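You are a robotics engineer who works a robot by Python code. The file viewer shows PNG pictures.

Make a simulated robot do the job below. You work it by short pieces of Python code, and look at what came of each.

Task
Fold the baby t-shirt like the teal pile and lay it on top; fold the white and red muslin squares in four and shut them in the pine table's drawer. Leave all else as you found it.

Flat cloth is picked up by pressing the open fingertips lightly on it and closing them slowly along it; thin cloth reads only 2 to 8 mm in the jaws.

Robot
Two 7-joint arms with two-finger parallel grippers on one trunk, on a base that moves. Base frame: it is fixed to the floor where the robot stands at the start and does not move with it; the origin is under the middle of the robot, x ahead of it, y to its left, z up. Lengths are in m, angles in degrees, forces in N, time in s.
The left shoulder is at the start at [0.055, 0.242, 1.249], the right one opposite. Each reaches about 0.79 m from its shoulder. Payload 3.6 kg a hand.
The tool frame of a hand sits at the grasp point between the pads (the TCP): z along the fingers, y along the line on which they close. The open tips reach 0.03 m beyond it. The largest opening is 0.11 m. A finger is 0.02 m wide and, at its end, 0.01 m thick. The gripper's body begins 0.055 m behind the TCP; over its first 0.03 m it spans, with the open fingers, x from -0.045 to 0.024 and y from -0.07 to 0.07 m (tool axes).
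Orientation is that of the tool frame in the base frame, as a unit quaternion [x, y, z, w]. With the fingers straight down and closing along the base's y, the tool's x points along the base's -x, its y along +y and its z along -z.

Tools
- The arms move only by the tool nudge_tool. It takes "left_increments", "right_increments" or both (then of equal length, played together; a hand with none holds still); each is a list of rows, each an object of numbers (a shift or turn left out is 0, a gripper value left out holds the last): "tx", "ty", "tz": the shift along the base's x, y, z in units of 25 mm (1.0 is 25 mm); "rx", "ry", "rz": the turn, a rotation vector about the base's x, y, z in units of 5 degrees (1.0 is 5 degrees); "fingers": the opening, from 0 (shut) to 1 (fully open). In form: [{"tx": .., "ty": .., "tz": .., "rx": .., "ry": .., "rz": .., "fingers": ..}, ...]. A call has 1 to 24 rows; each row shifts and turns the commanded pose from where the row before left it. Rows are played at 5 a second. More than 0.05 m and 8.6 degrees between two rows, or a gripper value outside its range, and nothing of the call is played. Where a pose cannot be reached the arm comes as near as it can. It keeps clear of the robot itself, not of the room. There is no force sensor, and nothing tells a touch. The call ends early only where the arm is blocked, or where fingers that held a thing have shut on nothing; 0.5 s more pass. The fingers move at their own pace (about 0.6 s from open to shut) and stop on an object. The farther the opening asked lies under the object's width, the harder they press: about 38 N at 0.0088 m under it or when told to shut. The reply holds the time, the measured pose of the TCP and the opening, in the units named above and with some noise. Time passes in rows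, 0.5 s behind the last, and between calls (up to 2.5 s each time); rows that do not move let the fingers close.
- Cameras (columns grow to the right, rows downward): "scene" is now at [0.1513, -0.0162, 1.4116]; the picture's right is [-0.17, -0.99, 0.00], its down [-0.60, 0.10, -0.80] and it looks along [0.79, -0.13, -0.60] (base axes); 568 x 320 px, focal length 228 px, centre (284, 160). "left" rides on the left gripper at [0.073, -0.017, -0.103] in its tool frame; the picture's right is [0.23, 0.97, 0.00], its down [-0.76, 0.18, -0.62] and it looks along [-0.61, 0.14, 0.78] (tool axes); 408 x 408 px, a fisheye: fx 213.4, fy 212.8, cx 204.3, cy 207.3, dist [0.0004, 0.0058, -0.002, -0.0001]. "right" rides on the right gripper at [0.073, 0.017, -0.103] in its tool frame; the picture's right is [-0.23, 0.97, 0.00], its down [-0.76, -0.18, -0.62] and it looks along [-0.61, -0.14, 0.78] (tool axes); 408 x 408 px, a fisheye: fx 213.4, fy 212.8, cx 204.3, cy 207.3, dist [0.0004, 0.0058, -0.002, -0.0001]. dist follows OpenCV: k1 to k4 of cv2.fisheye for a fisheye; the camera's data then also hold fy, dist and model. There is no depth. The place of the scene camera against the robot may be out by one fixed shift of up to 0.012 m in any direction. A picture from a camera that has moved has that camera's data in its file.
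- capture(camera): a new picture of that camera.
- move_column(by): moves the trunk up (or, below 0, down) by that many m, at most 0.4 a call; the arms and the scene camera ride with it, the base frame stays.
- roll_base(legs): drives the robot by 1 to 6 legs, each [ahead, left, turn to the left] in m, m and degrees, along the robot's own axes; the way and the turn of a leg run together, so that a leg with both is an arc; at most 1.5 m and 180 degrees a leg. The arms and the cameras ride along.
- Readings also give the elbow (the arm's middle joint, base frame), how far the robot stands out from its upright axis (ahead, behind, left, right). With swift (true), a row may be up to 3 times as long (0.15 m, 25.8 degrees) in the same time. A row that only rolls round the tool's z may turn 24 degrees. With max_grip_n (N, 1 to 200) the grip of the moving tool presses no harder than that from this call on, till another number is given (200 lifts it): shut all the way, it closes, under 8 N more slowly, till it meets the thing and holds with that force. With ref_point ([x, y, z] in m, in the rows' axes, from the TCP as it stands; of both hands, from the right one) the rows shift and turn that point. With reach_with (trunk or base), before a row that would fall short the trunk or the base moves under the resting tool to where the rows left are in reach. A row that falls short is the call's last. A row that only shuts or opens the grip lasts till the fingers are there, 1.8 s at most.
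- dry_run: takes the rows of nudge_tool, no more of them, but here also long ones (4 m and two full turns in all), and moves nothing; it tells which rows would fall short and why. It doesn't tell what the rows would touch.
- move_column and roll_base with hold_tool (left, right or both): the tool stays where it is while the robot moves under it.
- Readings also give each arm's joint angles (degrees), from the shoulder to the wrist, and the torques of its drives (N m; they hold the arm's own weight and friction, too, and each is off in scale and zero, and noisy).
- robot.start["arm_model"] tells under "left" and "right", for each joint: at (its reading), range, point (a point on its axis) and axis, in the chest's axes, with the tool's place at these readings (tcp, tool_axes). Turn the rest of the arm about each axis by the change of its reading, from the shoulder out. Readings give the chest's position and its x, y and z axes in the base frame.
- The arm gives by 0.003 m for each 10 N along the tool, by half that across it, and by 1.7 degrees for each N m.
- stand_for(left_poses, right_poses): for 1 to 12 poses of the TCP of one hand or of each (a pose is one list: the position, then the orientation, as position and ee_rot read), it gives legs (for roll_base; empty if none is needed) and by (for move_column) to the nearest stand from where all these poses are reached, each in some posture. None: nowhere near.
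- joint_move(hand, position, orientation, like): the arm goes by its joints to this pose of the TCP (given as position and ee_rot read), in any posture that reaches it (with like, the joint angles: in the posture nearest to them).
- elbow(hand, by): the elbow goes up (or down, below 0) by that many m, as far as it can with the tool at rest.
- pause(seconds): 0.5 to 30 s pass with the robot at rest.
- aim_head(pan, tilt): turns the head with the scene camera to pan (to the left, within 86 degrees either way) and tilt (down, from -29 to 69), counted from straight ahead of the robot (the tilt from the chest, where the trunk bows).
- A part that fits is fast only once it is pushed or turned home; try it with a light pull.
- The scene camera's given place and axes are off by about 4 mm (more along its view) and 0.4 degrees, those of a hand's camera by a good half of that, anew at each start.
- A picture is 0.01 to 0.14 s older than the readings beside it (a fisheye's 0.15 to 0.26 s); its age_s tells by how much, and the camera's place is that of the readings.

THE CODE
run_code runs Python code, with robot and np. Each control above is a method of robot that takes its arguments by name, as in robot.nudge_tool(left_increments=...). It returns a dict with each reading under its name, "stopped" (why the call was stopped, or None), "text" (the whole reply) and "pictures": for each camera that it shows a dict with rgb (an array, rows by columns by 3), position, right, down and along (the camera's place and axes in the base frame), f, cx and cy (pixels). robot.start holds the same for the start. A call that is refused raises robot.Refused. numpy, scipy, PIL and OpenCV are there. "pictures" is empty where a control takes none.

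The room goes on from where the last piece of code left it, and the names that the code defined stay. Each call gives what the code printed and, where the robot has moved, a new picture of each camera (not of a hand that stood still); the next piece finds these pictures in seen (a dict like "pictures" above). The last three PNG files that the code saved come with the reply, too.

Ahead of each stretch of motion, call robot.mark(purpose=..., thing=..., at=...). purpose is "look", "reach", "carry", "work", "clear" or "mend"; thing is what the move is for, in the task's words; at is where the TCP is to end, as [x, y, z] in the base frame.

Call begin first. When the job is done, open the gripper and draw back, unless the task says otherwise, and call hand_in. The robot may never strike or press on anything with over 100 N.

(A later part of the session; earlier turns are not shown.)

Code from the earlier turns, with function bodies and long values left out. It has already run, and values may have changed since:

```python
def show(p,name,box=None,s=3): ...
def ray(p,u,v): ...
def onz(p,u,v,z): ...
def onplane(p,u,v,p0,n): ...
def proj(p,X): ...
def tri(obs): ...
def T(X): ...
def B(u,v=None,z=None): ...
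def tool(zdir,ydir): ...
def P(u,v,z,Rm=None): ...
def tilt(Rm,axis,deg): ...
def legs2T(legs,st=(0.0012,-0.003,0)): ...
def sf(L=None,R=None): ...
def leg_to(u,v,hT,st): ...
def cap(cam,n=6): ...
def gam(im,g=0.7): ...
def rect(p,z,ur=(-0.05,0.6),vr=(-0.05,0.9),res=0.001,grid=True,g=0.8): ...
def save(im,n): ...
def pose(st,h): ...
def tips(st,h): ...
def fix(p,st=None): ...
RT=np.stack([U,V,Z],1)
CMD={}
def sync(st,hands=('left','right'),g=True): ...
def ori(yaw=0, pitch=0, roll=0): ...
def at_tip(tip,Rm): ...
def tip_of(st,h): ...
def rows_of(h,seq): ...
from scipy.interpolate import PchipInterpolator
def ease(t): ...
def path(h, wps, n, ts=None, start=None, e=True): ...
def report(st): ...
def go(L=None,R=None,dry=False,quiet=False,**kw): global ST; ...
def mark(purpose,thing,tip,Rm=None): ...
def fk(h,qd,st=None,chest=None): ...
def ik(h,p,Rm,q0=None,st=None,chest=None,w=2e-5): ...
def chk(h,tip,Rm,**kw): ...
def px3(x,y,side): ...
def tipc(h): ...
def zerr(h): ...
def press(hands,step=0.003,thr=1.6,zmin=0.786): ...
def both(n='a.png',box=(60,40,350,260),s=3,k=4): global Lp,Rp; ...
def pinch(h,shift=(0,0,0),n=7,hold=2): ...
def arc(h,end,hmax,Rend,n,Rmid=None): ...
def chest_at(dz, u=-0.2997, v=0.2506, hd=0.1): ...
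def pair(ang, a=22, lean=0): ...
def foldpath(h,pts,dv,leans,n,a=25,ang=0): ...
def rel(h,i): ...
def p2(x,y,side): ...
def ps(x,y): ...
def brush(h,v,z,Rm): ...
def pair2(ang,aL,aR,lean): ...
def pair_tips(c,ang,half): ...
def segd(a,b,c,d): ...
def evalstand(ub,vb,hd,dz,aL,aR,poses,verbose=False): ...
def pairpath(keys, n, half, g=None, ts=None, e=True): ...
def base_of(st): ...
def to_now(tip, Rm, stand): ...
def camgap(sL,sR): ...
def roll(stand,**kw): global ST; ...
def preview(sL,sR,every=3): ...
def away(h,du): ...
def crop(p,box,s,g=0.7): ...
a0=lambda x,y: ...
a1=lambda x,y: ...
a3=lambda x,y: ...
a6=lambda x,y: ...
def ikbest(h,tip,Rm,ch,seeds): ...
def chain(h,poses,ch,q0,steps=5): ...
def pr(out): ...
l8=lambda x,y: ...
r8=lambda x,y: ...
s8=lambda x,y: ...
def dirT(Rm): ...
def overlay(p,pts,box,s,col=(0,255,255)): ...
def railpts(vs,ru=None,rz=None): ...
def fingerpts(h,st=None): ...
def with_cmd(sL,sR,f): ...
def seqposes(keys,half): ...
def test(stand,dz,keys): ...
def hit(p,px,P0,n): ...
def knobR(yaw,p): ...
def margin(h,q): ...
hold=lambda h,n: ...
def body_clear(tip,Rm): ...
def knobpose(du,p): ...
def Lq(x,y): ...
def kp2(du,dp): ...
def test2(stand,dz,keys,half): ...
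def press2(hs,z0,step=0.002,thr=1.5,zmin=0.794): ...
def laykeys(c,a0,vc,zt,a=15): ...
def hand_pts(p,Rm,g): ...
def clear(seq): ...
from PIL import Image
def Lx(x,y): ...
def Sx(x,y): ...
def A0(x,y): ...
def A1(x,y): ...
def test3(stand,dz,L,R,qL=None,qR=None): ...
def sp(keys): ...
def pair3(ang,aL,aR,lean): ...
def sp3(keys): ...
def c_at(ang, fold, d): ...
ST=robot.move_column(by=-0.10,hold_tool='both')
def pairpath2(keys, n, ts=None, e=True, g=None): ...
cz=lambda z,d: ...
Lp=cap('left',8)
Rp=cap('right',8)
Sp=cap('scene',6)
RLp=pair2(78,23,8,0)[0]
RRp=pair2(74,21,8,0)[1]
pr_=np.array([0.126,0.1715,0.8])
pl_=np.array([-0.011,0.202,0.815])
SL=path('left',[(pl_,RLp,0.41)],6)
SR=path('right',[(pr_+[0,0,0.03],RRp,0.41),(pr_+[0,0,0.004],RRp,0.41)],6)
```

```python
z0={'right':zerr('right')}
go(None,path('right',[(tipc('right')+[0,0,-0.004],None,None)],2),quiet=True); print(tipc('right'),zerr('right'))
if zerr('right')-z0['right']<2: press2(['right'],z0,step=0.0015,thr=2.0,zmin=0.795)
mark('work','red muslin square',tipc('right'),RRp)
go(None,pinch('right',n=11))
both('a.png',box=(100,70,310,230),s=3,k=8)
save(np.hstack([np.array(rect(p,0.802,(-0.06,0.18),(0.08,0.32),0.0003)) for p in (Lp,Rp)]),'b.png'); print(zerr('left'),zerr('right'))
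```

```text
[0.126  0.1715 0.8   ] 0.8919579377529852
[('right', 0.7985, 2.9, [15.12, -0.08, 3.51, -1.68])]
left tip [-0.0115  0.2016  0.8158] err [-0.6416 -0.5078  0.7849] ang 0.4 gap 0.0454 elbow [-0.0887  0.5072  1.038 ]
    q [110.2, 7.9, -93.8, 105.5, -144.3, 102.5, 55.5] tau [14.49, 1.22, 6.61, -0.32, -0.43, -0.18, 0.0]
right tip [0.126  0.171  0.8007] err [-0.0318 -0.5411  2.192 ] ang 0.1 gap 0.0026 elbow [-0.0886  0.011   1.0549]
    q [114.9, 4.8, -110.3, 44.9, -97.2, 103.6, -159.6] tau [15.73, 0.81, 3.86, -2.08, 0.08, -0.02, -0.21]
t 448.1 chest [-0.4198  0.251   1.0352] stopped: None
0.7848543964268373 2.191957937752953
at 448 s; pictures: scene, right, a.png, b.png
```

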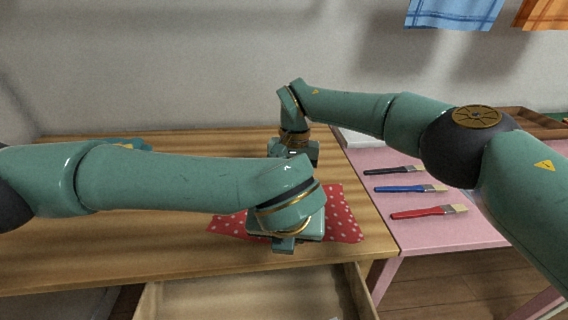

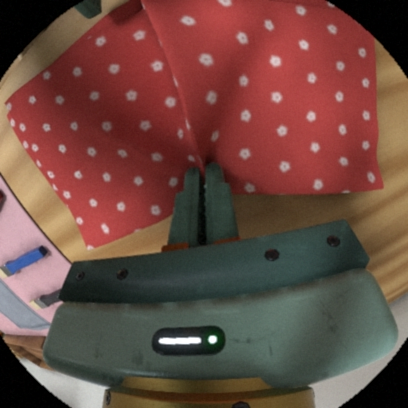

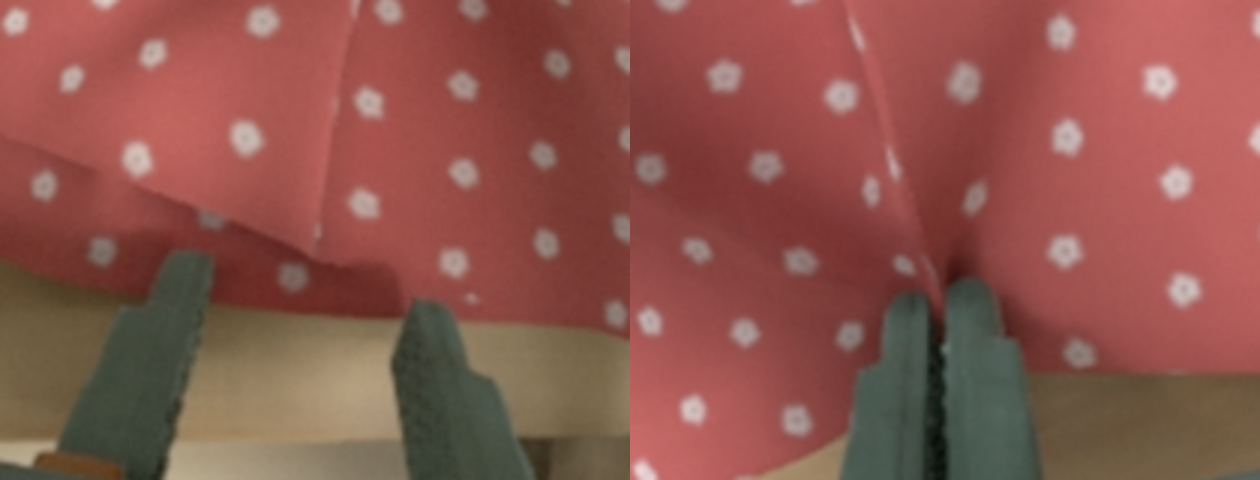

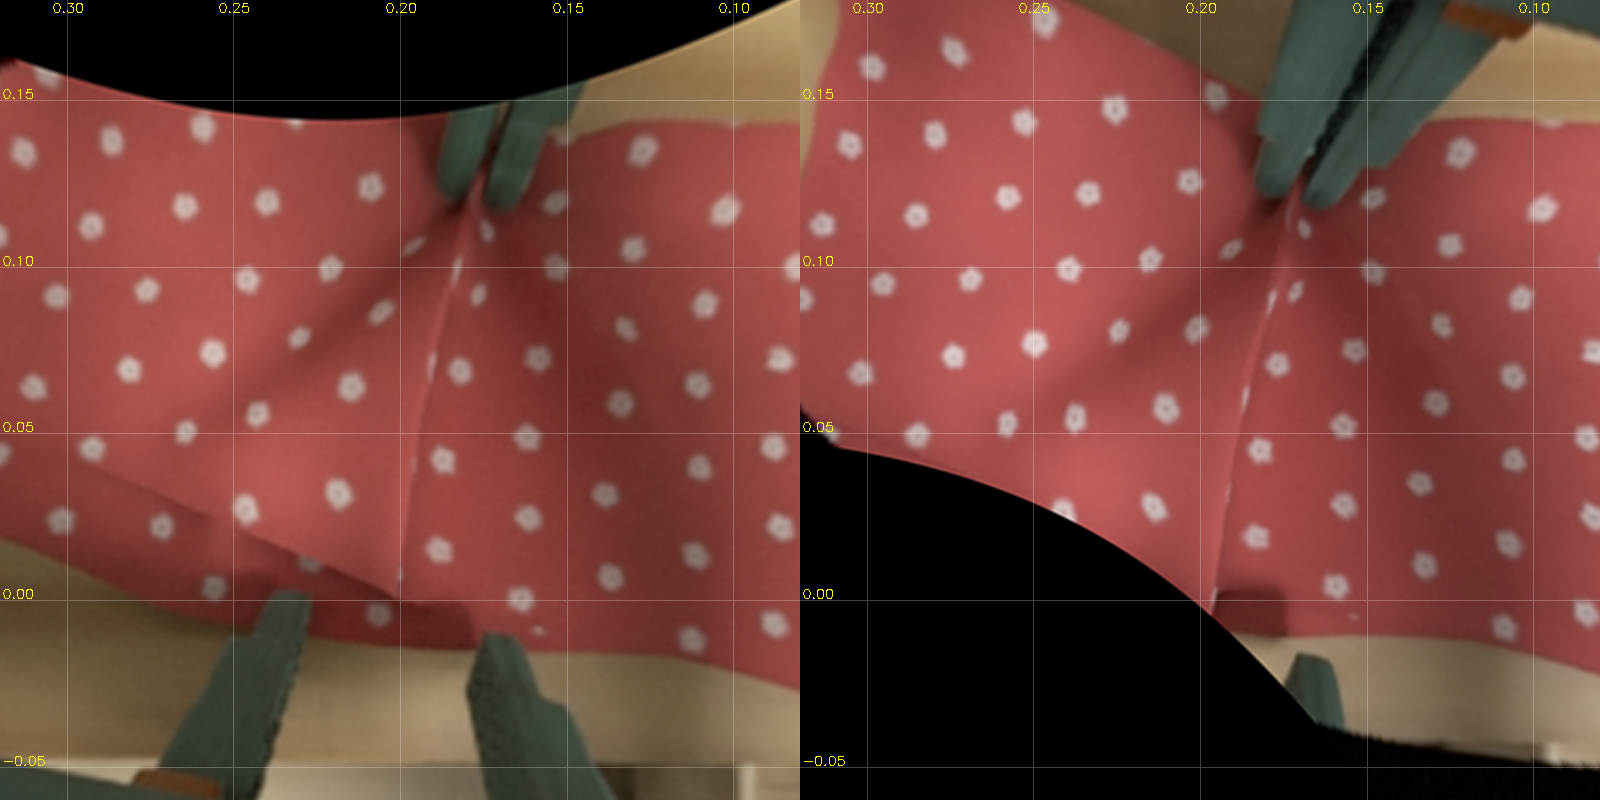

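```python
ea=np.array([np.cos(np.radians(-15)),np.sin(np.radians(-15)),0])
SR=path('right',[(tipc('right')+0.009*ea+[0,0,0.006],None,None)],3)
go(None,SR,dry=True); go(None,SR)
both('a.png',box=(100,70,310,230),s=3,k=8)
save(rect(Lp,0.802,(-0.05,0.07),(0.12,0.29),0.00015),'b.png')
```

```text
dry: every row is in reach | max step [(5, np.float64(0.0))]
left tip [-0.011   0.2017  0.8157] err [-0.1501 -0.4158  0.6849] ang 0.4 gap 0.0454 elbow [-0.0887  0.5072  1.038 ]
    q [110.3, 7.9, -93.8, 105.5, -144.3, 102.6, 55.5] tau [14.22, 0.63, 6.52, 0.01, -0.44, -0.27, -0.01]
right tip [0.1341 0.1686 0.8046] err [-0.5558 -0.5489  0.092 ] ang 0.1 gap 0.0026 elbow [-0.0892  0.02    1.054 ]
    q [114.8, 3.0, -111.0, 40.1, -97.0, 105.3, -163.3] tau [18.46, 0.84, 4.61, -2.13, 0.15, 0.2, -0.16]
t 449.0 chest [-0.4193  0.2509  1.035 ] stopped: None
at 449 s; pictures: scene, right, a.png, b.png
```

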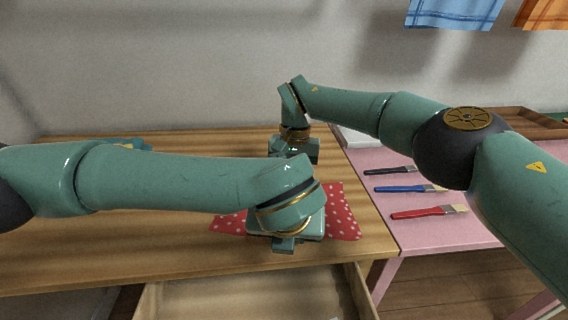

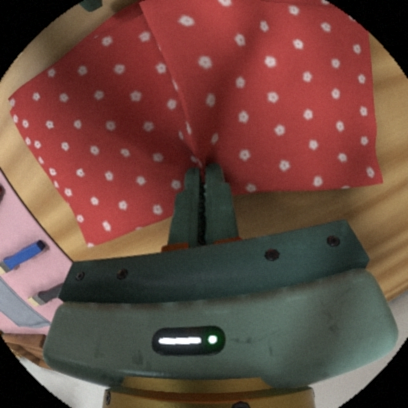

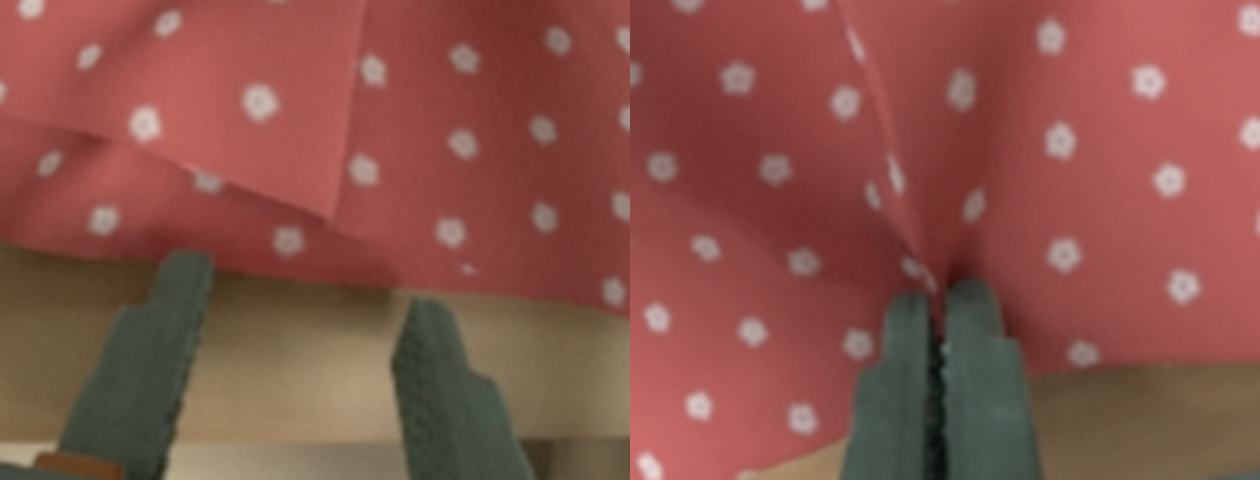

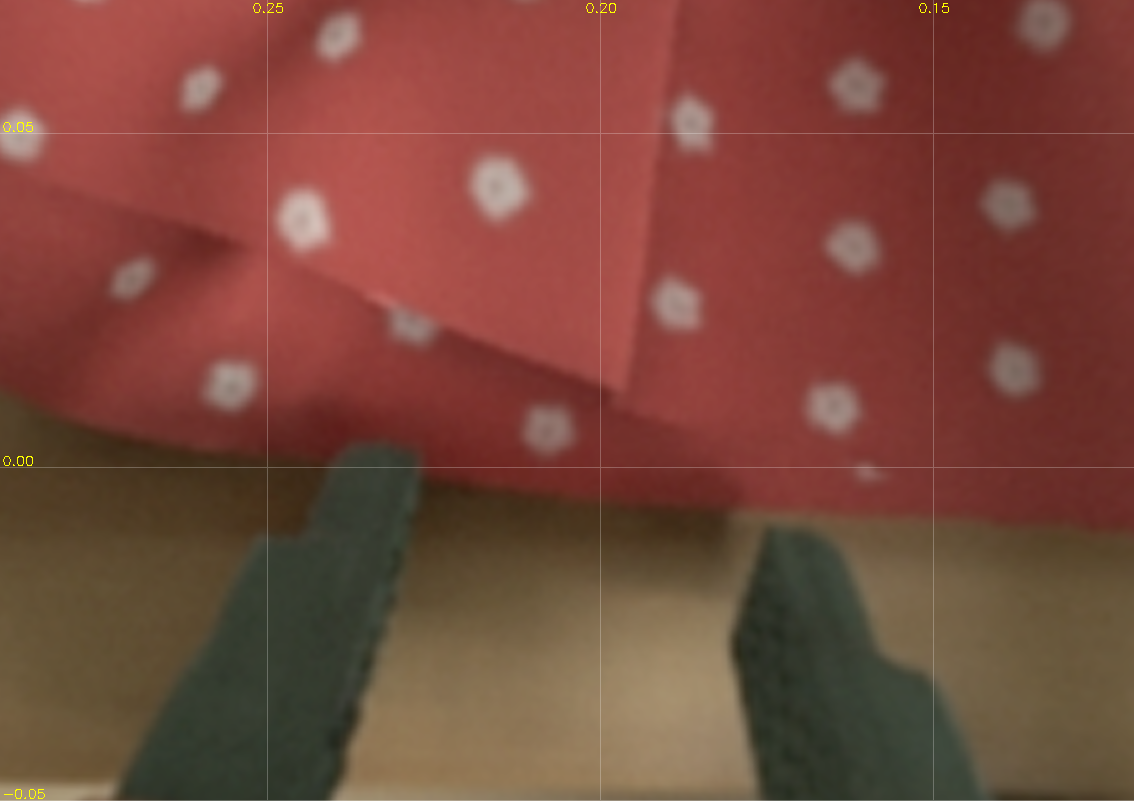

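```python
RLp=pair2(78,24,8,0)[0]
pl_=np.array([0.0115,0.209,0.807])
SL=path('left',[(pl_+[-0.003,-0.001,0.014],RLp,0.39),(pl_,RLp,0.39)],6); SR=hold('right',6)
print([round(float(np.linalg.norm(a[0]+RT.T@a[1]@[0.073,-0.017,-0.103]-b[0]-RT.T@b[1]@[0.073,0.017,-0.103])),4) for a,b in zip(SL,SR)])
go(SL,None,dry=True)
```

```text
[0.0808, 0.0762, 0.0725, 0.0702, 0.0669, 0.0655]
dry: every row is in reach | max step [(8, np.float64(0.4))]
at 449 s; pictures: scene
```

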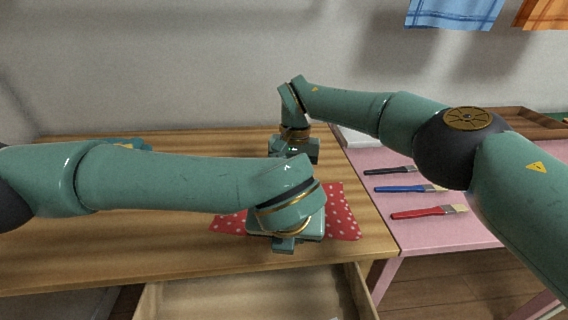

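```python
mark('reach','red muslin square',pl_,RLp)
go(SL,None)
both('a.png',box=(100,70,310,230),s=3,k=8)
save(rect(Lp,0.802,(-0.05,0.07),(0.12,0.29),0.00015),'b.png'); print(zerr('left'))
```

```text
left tip [0.0114 0.2091 0.8072] err [-0.1001  0.0756  0.1936] ang 0.1 gap 0.0422 elbow [-0.0886  0.5165  1.0301]
    q [109.0, 9.6, -94.3, 103.0, -144.8, 99.4, 53.2] tau [15.12, 1.05, 6.67, 0.1, -0.55, -0.24, 0.08]
right tip [0.1341 0.1685 0.8044] err [-0.6357 -0.6656 -0.108 ] ang 0.1 gap 0.0026 elbow [-0.0892  0.02    1.054 ]
    q [114.7, 3.0, -111.0, 40.1, -97.0, 105.3, -163.3] tau [18.57, 1.22, 4.66, -2.36, 0.19, 0.21, -0.17]
t 450.6 chest [-0.4194  0.2509  1.035 ] stopped: None
0.19363627072188638
at 451 s; pictures: scene, left, a.png, b.png
```

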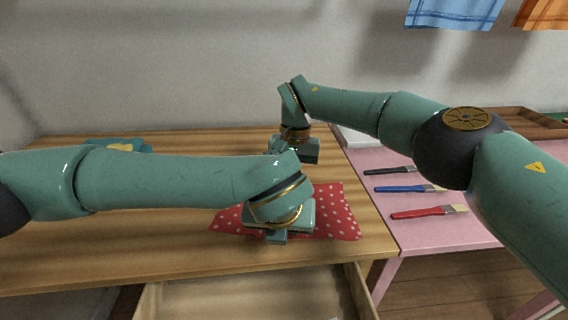

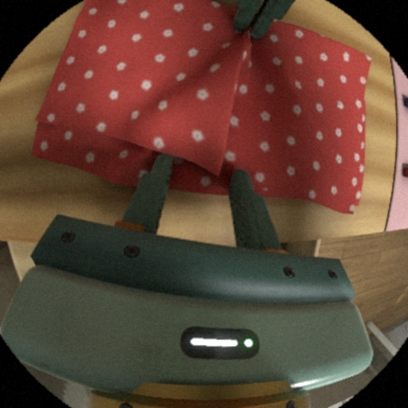

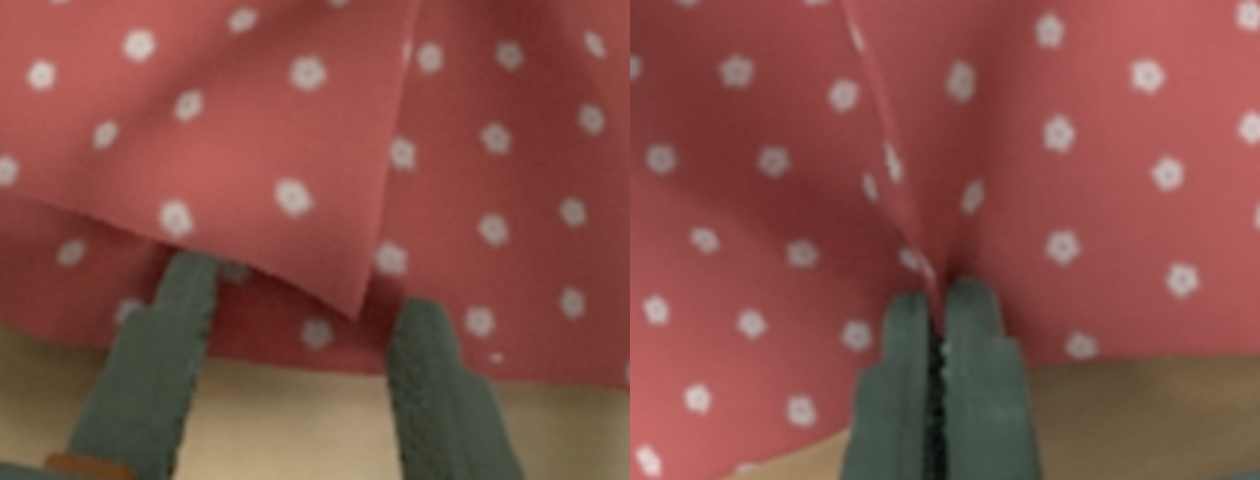

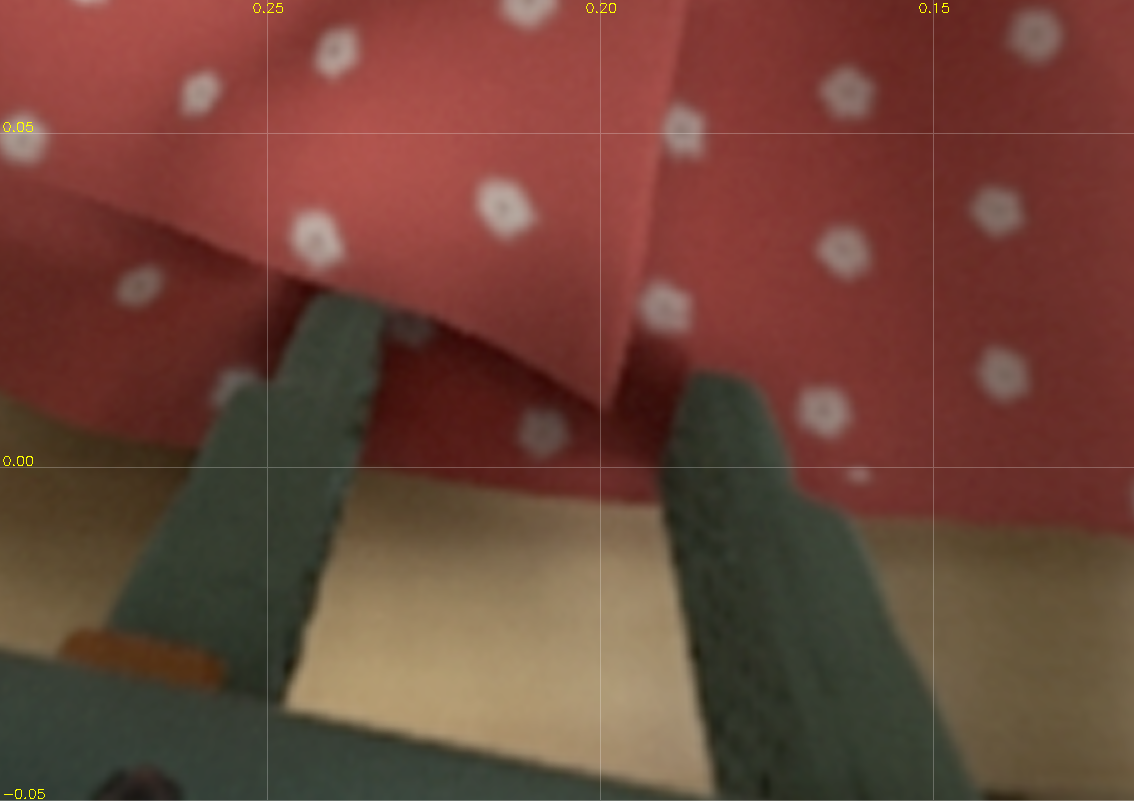

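```python
z0={'left':zerr('left')}
go(path('left',[(tipc('left')+[0,0,-0.0055],None,None)],2),None,quiet=True); print(tipc('left'),zerr('left'))
if zerr('left')-z0['left']<2: press2(['left'],z0,step=0.0015,thr=2.0,zmin=0.795)
mark('work','red muslin square',tipc('left'),RLp)
go(path('left',[(tipc('left'),None,0.19)],6,e=False),None)
both('a.png',box=(100,70,310,230),s=3,k=8)
save(rect(Lp,0.802,(-0.05,0.07),(0.12,0.29),0.00015),'b.png'); print(zerr('left'))
```

```text
[0.0115 0.209  0.8015] 2.193636270721777
[('left', 0.8, 3.4, [11.87, 0.41, 4.71, 0.06])]
left tip [0.0116 0.2086 0.8037] err [-0.0265 -0.3176  3.5936] ang 0.5 gap 0.0205 elbow [-0.0885  0.5166  1.028 ]
    q [108.5, 9.6, -94.7, 103.1, -145.5, 98.9, 53.6] tau [12.33, 1.12, 4.84, -0.22, -0.02, 0.19, -0.06]
right tip [0.1338 0.1683 0.8046] err [-0.9122 -0.8191  0.092 ] ang 0.1 gap 0.0026 elbow [-0.0892  0.02    1.054 ]
    q [114.7, 3.0, -111.0, 40.1, -97.0, 105.3, -163.3] tau [18.11, 0.84, 4.92, -2.54, 0.22, 0.21, -0.18]
t 458.8 chest [-0.4198  0.2509  1.0351] stopped: None
3.593636270721734
at 459 s; pictures: scene, left, a.png, b.png
```

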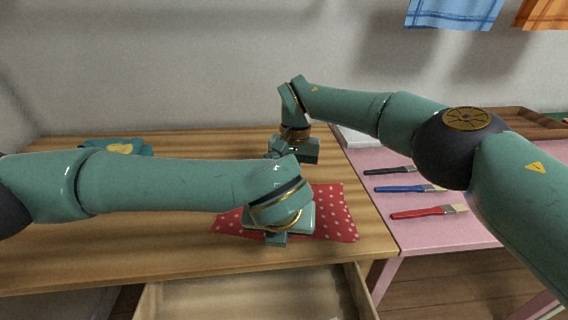

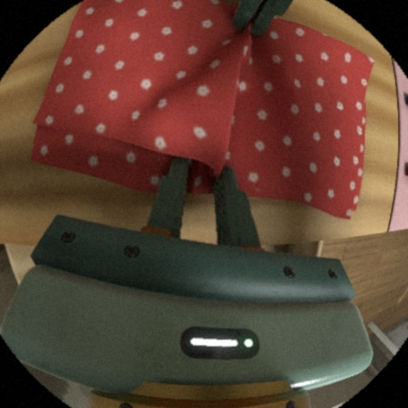

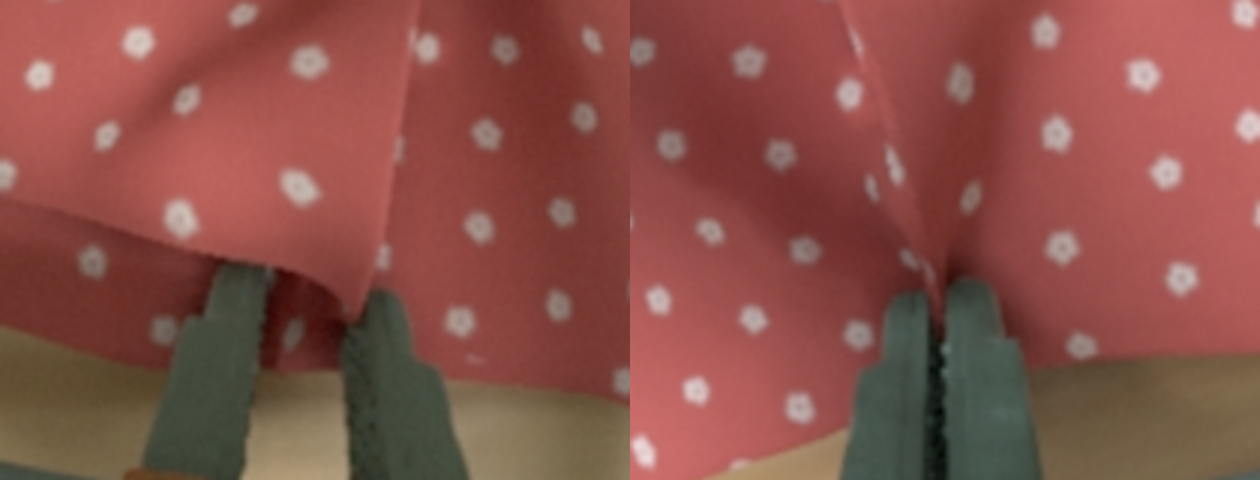

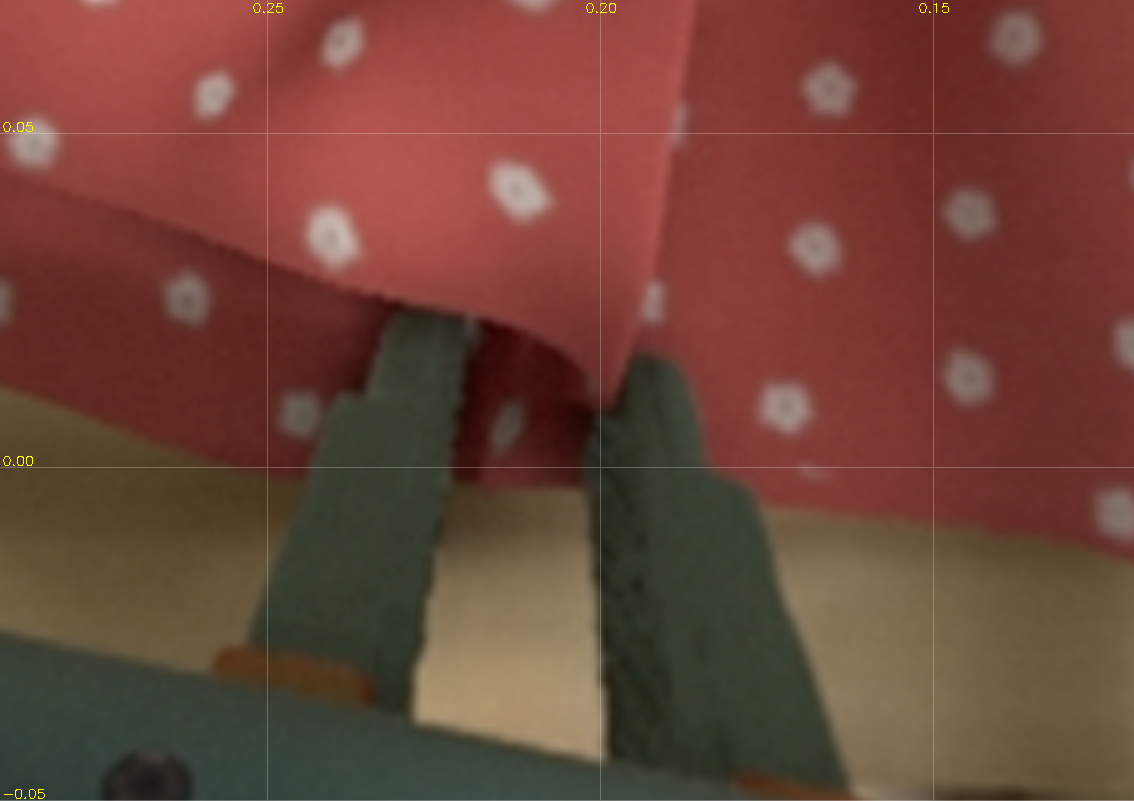

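```python
s=path('left',[(tipc('left'),None,0.0)],6,e=False); s+=[s[-1]]*2
go(s,None)
both('a.png',box=(100,70,310,230),s=3,k=8)
save(rect(Lp,0.802,(-0.05,0.07),(0.12,0.29),0.00015),'b.png'); print(zerr('left'))
```

```text
left tip [0.0117 0.2087 0.8037] err [-0.0633 -0.121   3.5936] ang 0.7 gap 0.0026 elbow [-0.0887  0.5167  1.0269]
    q [108.4, 9.7, -94.7, 103.4, -145.9, 98.8, 53.9] tau [12.19, 0.42, 4.61, 0.11, 0.22, -0.05, 0.03]
right tip [0.1339 0.1686 0.8046] err [-0.8507 -0.6041  0.092 ] ang 0.1 gap 0.0026 elbow [-0.0892  0.02    1.054 ]
    q [114.7, 3.0, -111.0, 40.1, -97.0, 105.3, -163.3] tau [18.29, 0.7, 4.66, -2.34, 0.18, 0.25, -0.15]
t 466.9 chest [-0.4197  0.251   1.0351] stopped: None
3.593636270721734
at 467 s; pictures: scene, left, a.png, b.png
```

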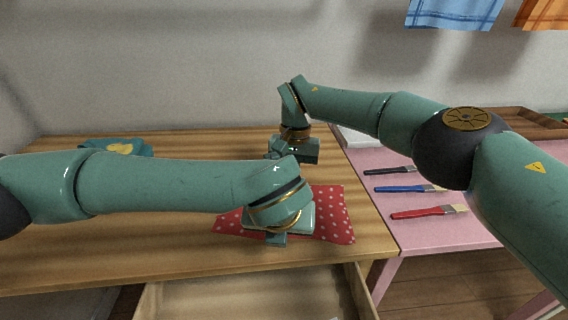

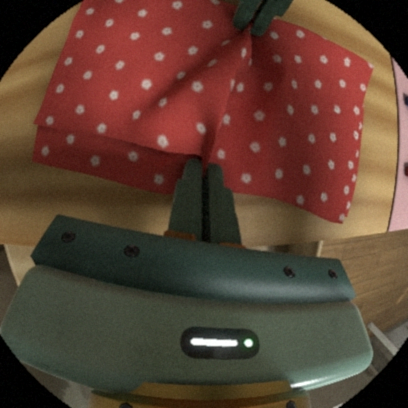

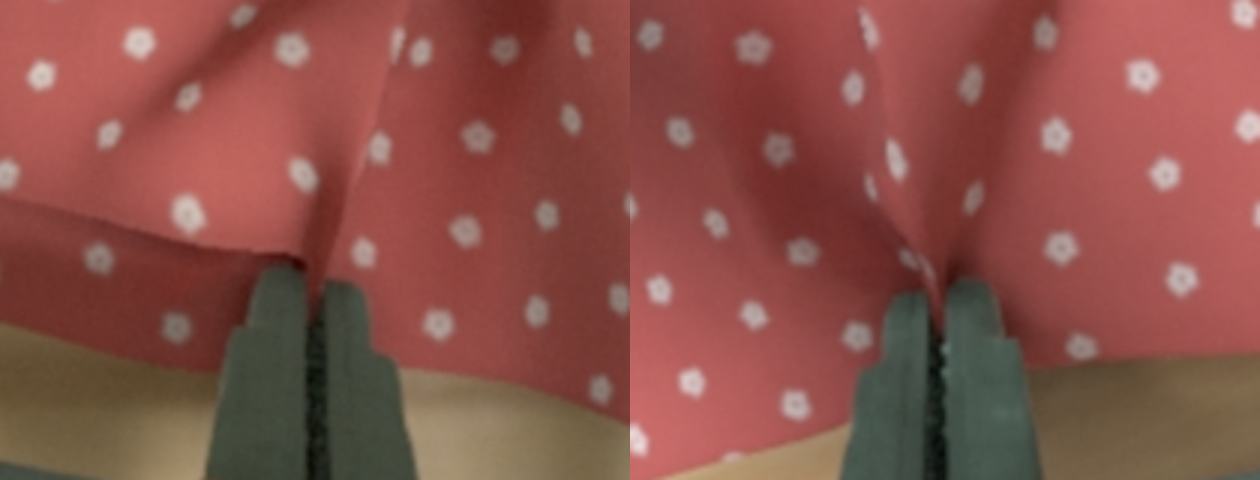

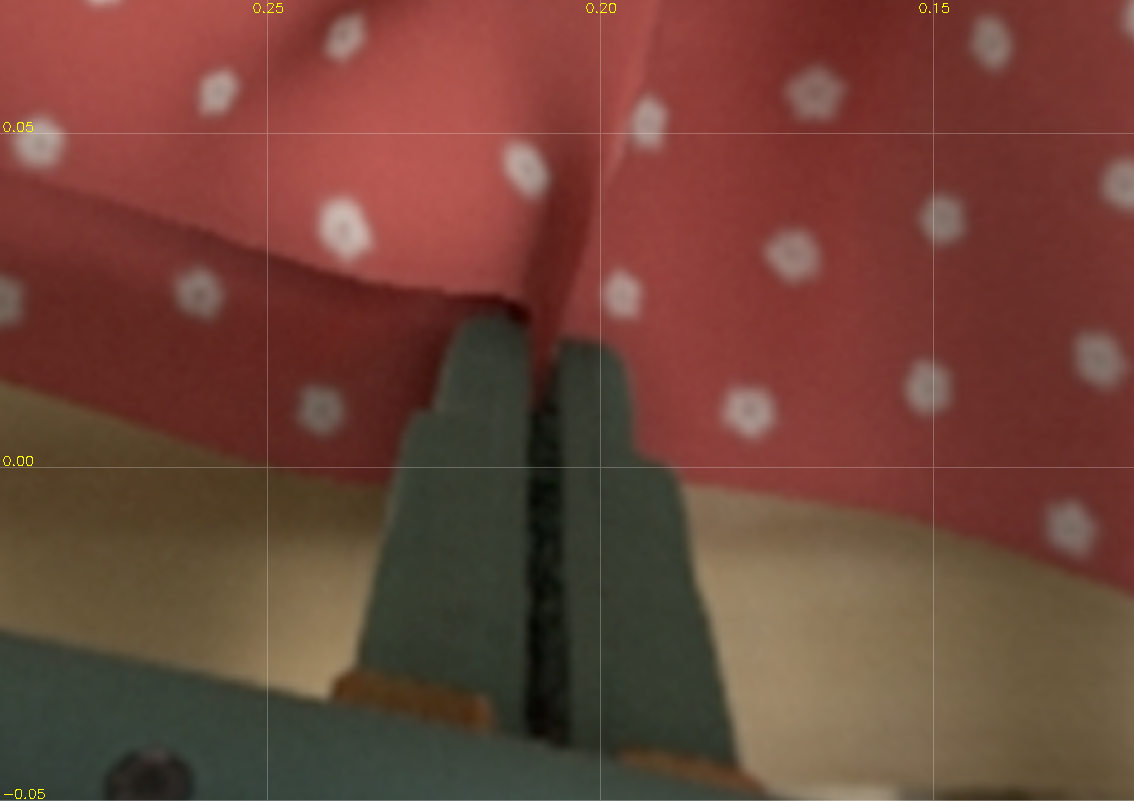

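```python
sync(ST,g=False); CMD['left'][2]=0.0; CMD['right'][2]=0.0
tl=tipc('left'); tr=tipc('right'); print(tl,tr,np.linalg.norm(tl-tr))
SL=path('left',[(tl+[-0.004,0,0.056],None,None)],7); SR=path('right',[(tr+[-0.004,0,0.055],None,None)],7)
go(SL,SR,dry=True)
mark('carry','red muslin square',(-0.257,0.405,0.708),pair2(0,17,12,-6)[0])
go(SL,SR)
both('a.png',box=(30,0,380,250),s=2,k=8); Sp=cap('scene',8)
a=Image.fromarray(gam(Sp['rgb'])).crop((190,150,390,270)).resize((1200,720),Image.BICUBIC); a.save('s.png')
```

```text
[0.0117 0.2087 0.8037] [0.1339 0.1686 0.8046] 0.12861841496598164
dry: every row is in reach | max step [(11, np.float64(0.0)), (10, np.float64(0.0))]
left tip [0.0082 0.2091 0.8567] err [ 0.5724  0.3759 -3.    ] ang 0.2 gap 0.0026 elbow [-0.0909  0.518   1.061 ]
    q [114.4, 9.9, -90.9, 104.0, -140.6, 102.9, 50.9] tau [14.68, 1.69, 6.8, -0.51, -0.41, -0.23, -0.07]
right tip [0.131  0.1684 0.8589] err [ 1.1742 -0.1219 -0.7   ] ang 0.1 gap 0.0026 elbow [-0.093   0.0182  1.0851]
    q [120.6, 3.4, -111.4, 41.2, -96.4, 111.1, -165.5] tau [17.8, 1.59, 4.6, -3.09, 0.16, 0.23, -0.23]
t 468.8 chest [-0.4193  0.2508  1.035 ] stopped: None
at 469 s; pictures: scene, right, left, a.png, s.png
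```

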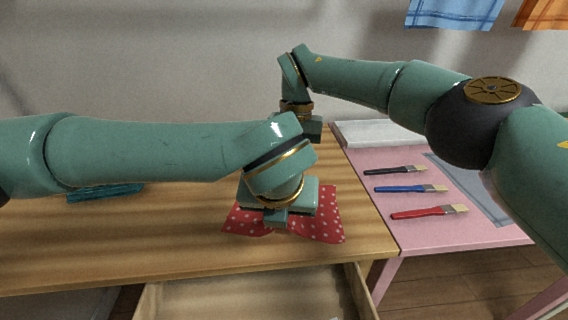

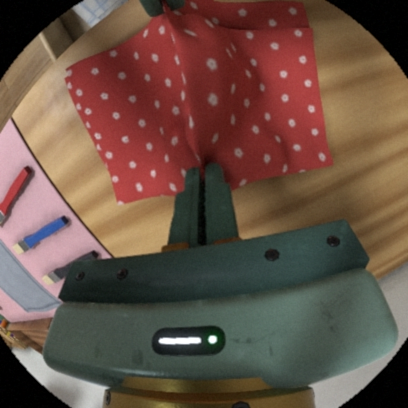

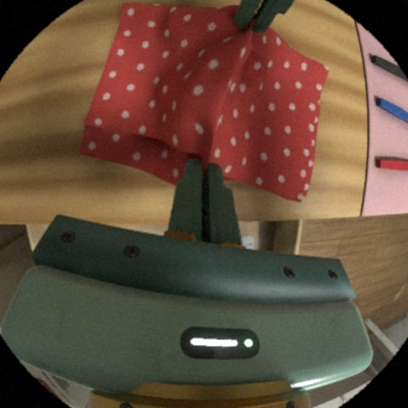

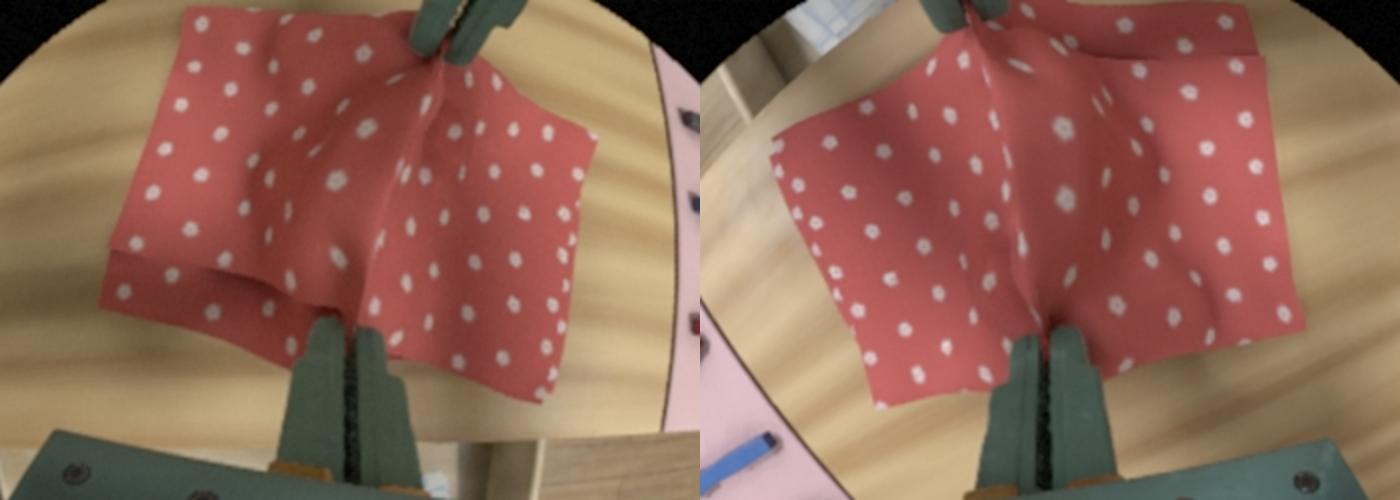

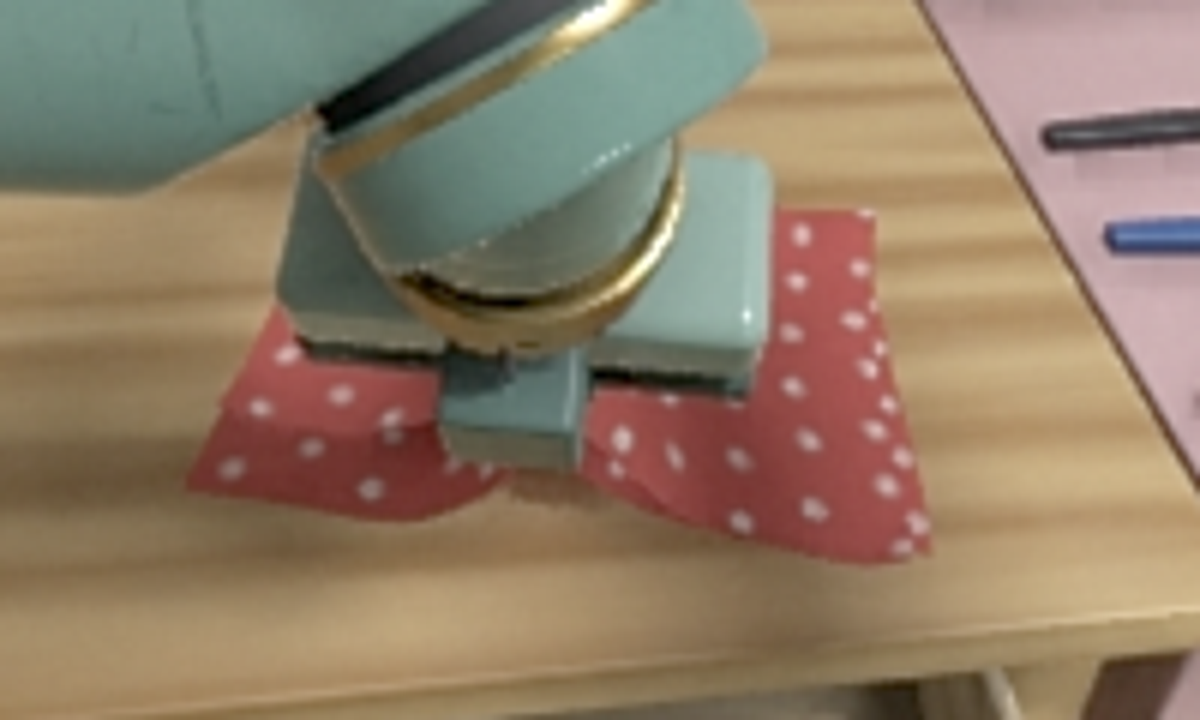

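```python
def pairpath3(keys,n,ts=None,e=True):
    # keys: (centre, ang, aL, aR, lean, half, yaw offset L, yaw offset R); the first is the present state
    K=np.array([list(k[0])+list(k[1:8]) for k in keys],float)
    if ts is None:
        L=[max(np.linalg.norm(K[i+1,:3]-K[i,:3])/0.05,np.abs(K[i+1,3:7]-K[i,3:7]).max()/8.6) for i in range(len(K)-1)]; ts=np.cumsum(L)/np.sum(L)
    f=PchipInterpolator(np.r_[0,ts],K); sL=[];sR=[]
    tl0,tr0=pair_tips(K[0,:3],K[0,3],K[0,7]); dl=tipc('left')-tl0; dr=tipc('right')-tr0
    for i in range(1,n+1):
        t=min(ease(i/n) if e else i/n,1); k=f(t); RL=pair2(k[3]+k[8],*k[4:7])[0]; RR=pair2(k[3]+k[9],*k[4:7])[1]; tl,tr=pair_tips(k[:3],k[3],k[7]); w=max(0,1-2*t)
        sL.append((at_tip(tl+w*dl,RL),RL,CMD['left'][2])); sR.append((at_tip(tr+w*dr,RR),RR,CMD['right'][2]))
    return sL,sR
tl=tipc('left'); tr=tipc('right'); c0=(tl+tr)/2; d=tl-tr; a0=np.degrees(np.arctan2(-d[0],d[1])); HF=np.linalg.norm(d)/2; print(c0,a0,HF)
keys=[(c0,a0,24,8,0,HF,78-a0,74-a0),(c0+[-0.004,0,0.06],a0,24,8,0,HF,5,1),(c0+[-0.01,0.003,0.115],a0-4,23,9,0,HF,4,0),((0.035,0.26,1.0),38,20,12,0,HF,2,0),((0.01,0.352,1.0),0,16,16,0,HF,0,0)]
SL,SR=pairpath3(keys,24,ts=[0.16,0.33,0.66,1])
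print([round(float(np.linalg.norm(a[0]+RT.T@a[1]@[0.073,-0.017,-0.103]-b[0]-RT.T@b[1]@[0.073,0.017,-0.103])),3) for a,b in zip(SL,SR)])
go(SL,SR,dry=True)
```

```text
[0.0688 0.1886 0.8597] 71.80309614218238 0.06430783035492389
[0.064, 0.064, 0.064, 0.064, 0.064, 0.064, 0.064, 0.064, 0.064, 0.064, 0.063, 0.063, 0.063, 0.063, 0.063, 0.062, 0.062, 0.062, 0.062, 0.062, 0.062, 0.062, 0.062, 0.062]
dry: every row is in reach | max step [(21, np.float64(6.3)), (18, np.float64(6.0))]
at 469 s; pictures: scene
```

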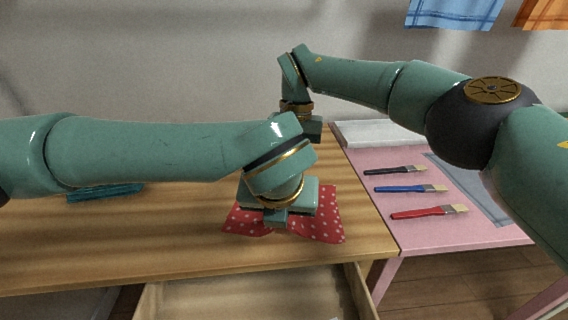

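```python
go(SL,SR)
both('a.png',box=(80,0,330,230),s=3,k=8); Sp=cap('scene',8)
a=Image.fromarray(gam(Sp['rgb'])).crop((110,110,310,270)).resize((1200,960),Image.BICUBIC); a.save('s.png')
```

```text
left tip [0.0108 0.4174 0.9967] err [ 0.7241  0.8556 -3.2379] ang 0.5 gap 0.0026 elbow [-0.1708  0.6844  1.1211]
    q [129.6, 43.0, -86.8, 95.0, -101.2, 113.8, -71.0] tau [14.09, -1.22, 6.1, -1.88, 0.23, -0.18, -0.03]
right tip [0.0107 0.288  0.9995] err [ 0.6434  0.2066 -0.5379] ang 0.2 gap 0.0026 elbow [-0.1295 -0.0254  1.181 ]
    q [138.2, 11.7, -98.9, 79.3, -82.4, 93.8, -52.6] tau [14.07, 2.67, 6.8, -3.65, 0.29, -0.17, -0.17]
t 474.1 chest [-0.4199  0.2512  1.0355] stopped: None
at 475 s; pictures: scene, right, left, a.png, s.png
```

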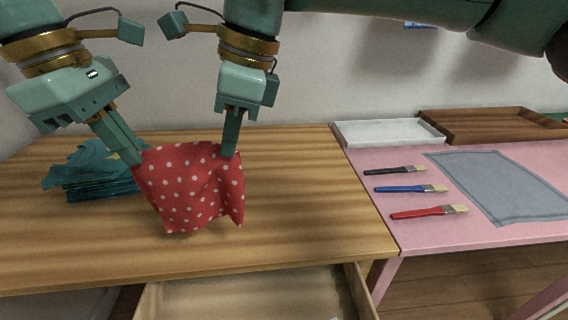

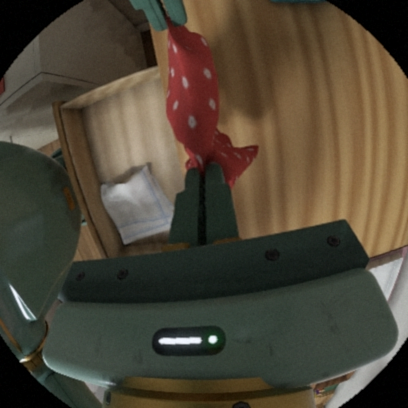

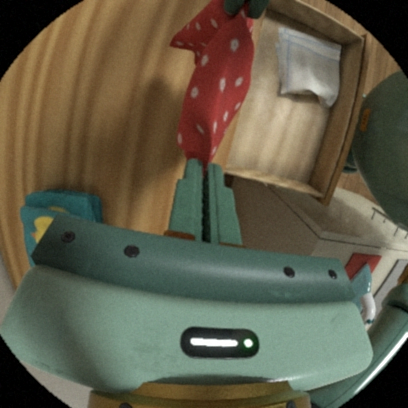

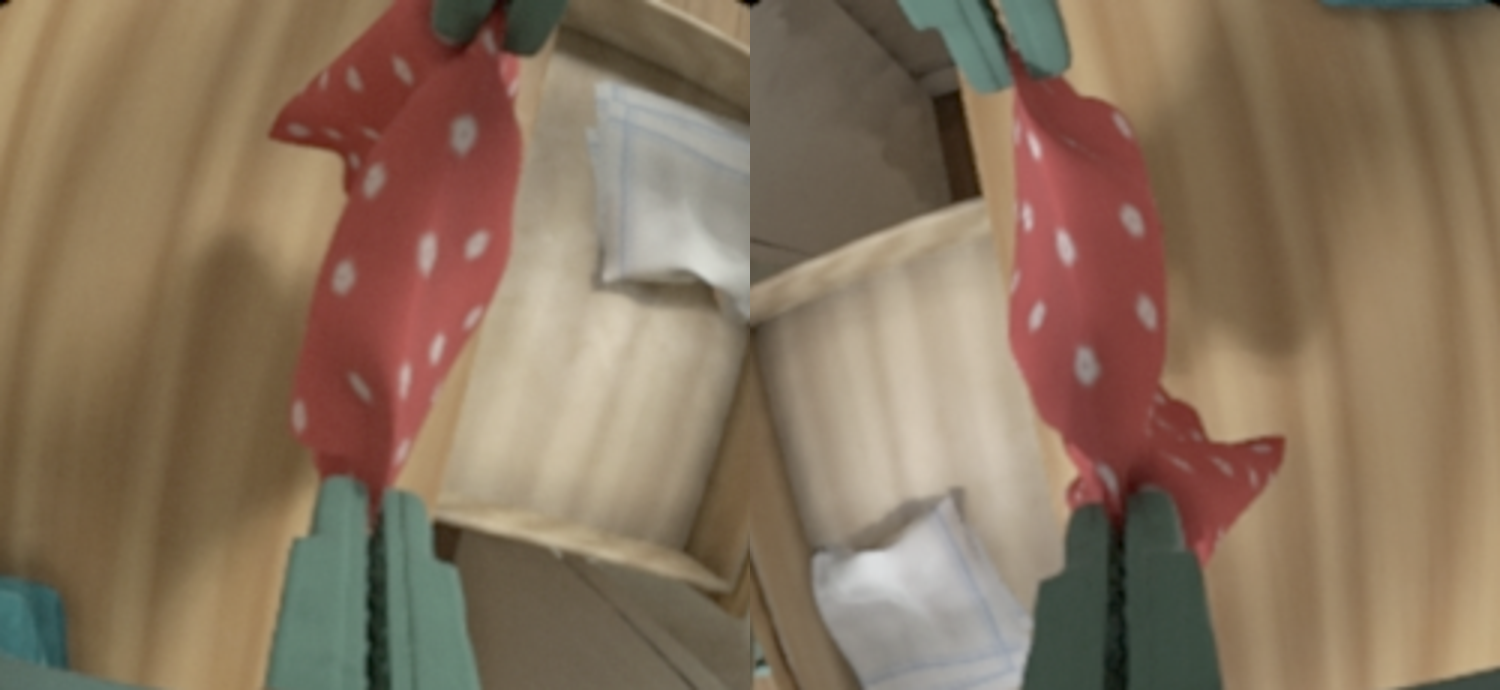

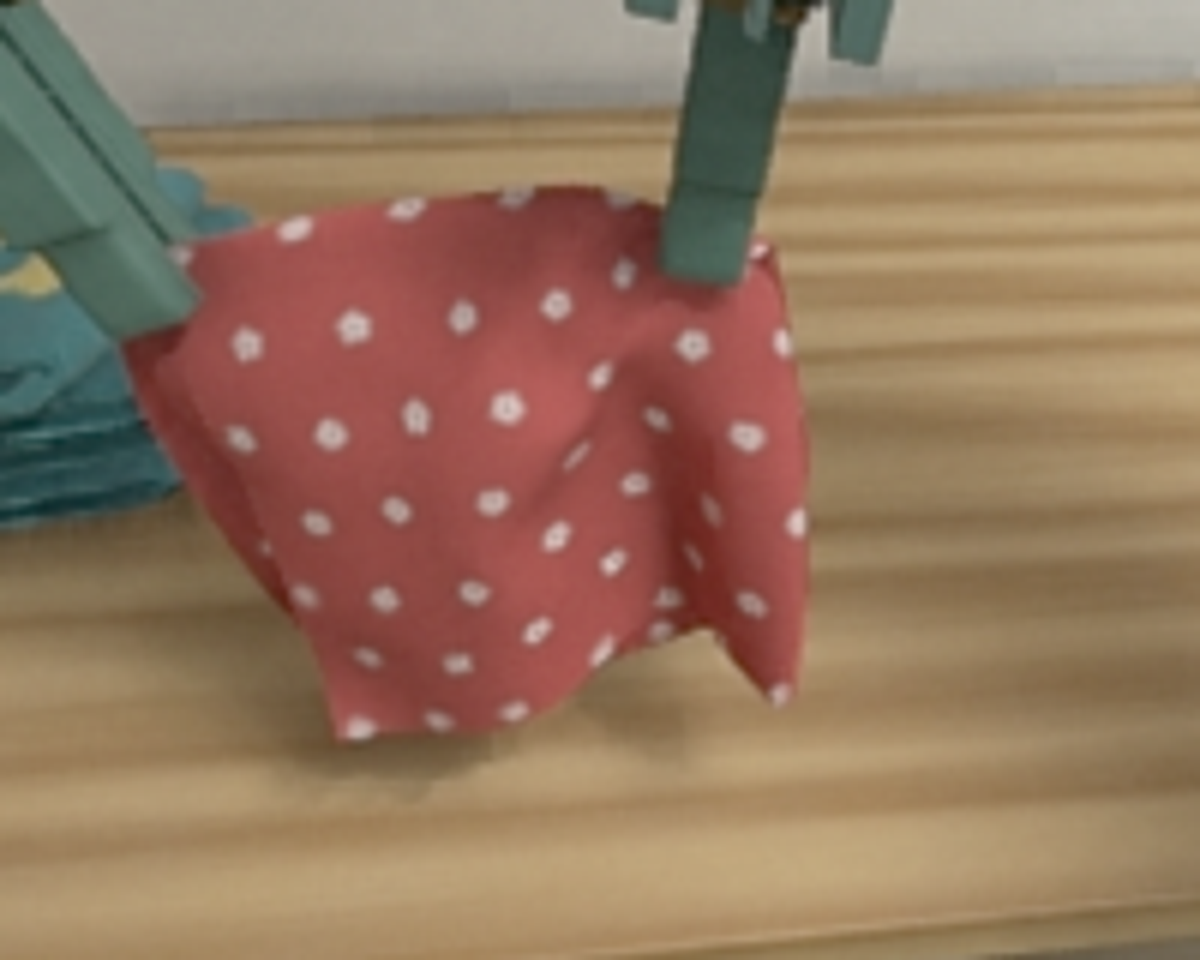

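```python
mark('carry','red muslin square',(-0.257,0.417,0.708),pair2(0,16,16,-6)[0])
ST=robot.move_column(by=0.10,hold_tool='both'); sync(ST,g=False); print(ST['stopped'],ST['chest position'],tipc('left'),tipc('right'))
roll((-0.632,0.25,0))
print(tipc('left'),tipc('right'),ST['left_finger_gap'],ST['right_finger_gap'],ST['left_elbow'])
Sp=cap('scene',8); Lp=cap('left',4); Rp=cap('right',4)
save(np.hstack([np.array(rect(p,0.755,(-0.36,0.0),(0.0,0.58),0.0008)) for p in (Lp,Rp)]),'a.png')
save(rect(Sp,0.755,(-0.36,0.0),(0.0,0.58),0.0006),'b.png')
```

```text
None [0.5501, 0.1936, 1.1353] [0.0111 0.417  0.9957] [0.0113 0.288  0.9983]
[-0.097 -0.001  0.1  ] -> [-0.632  0.25   0.2  ] None [0.6, 0.31, 0.49, 0.34]
[-0.0853  0.4162  0.9963] [-0.0849  0.2872  0.9989] 0.0026 0.0026 [0.7958, 0.582, 1.1739]
at 481 s; pictures: scene, right, left, a.png, b.png
```

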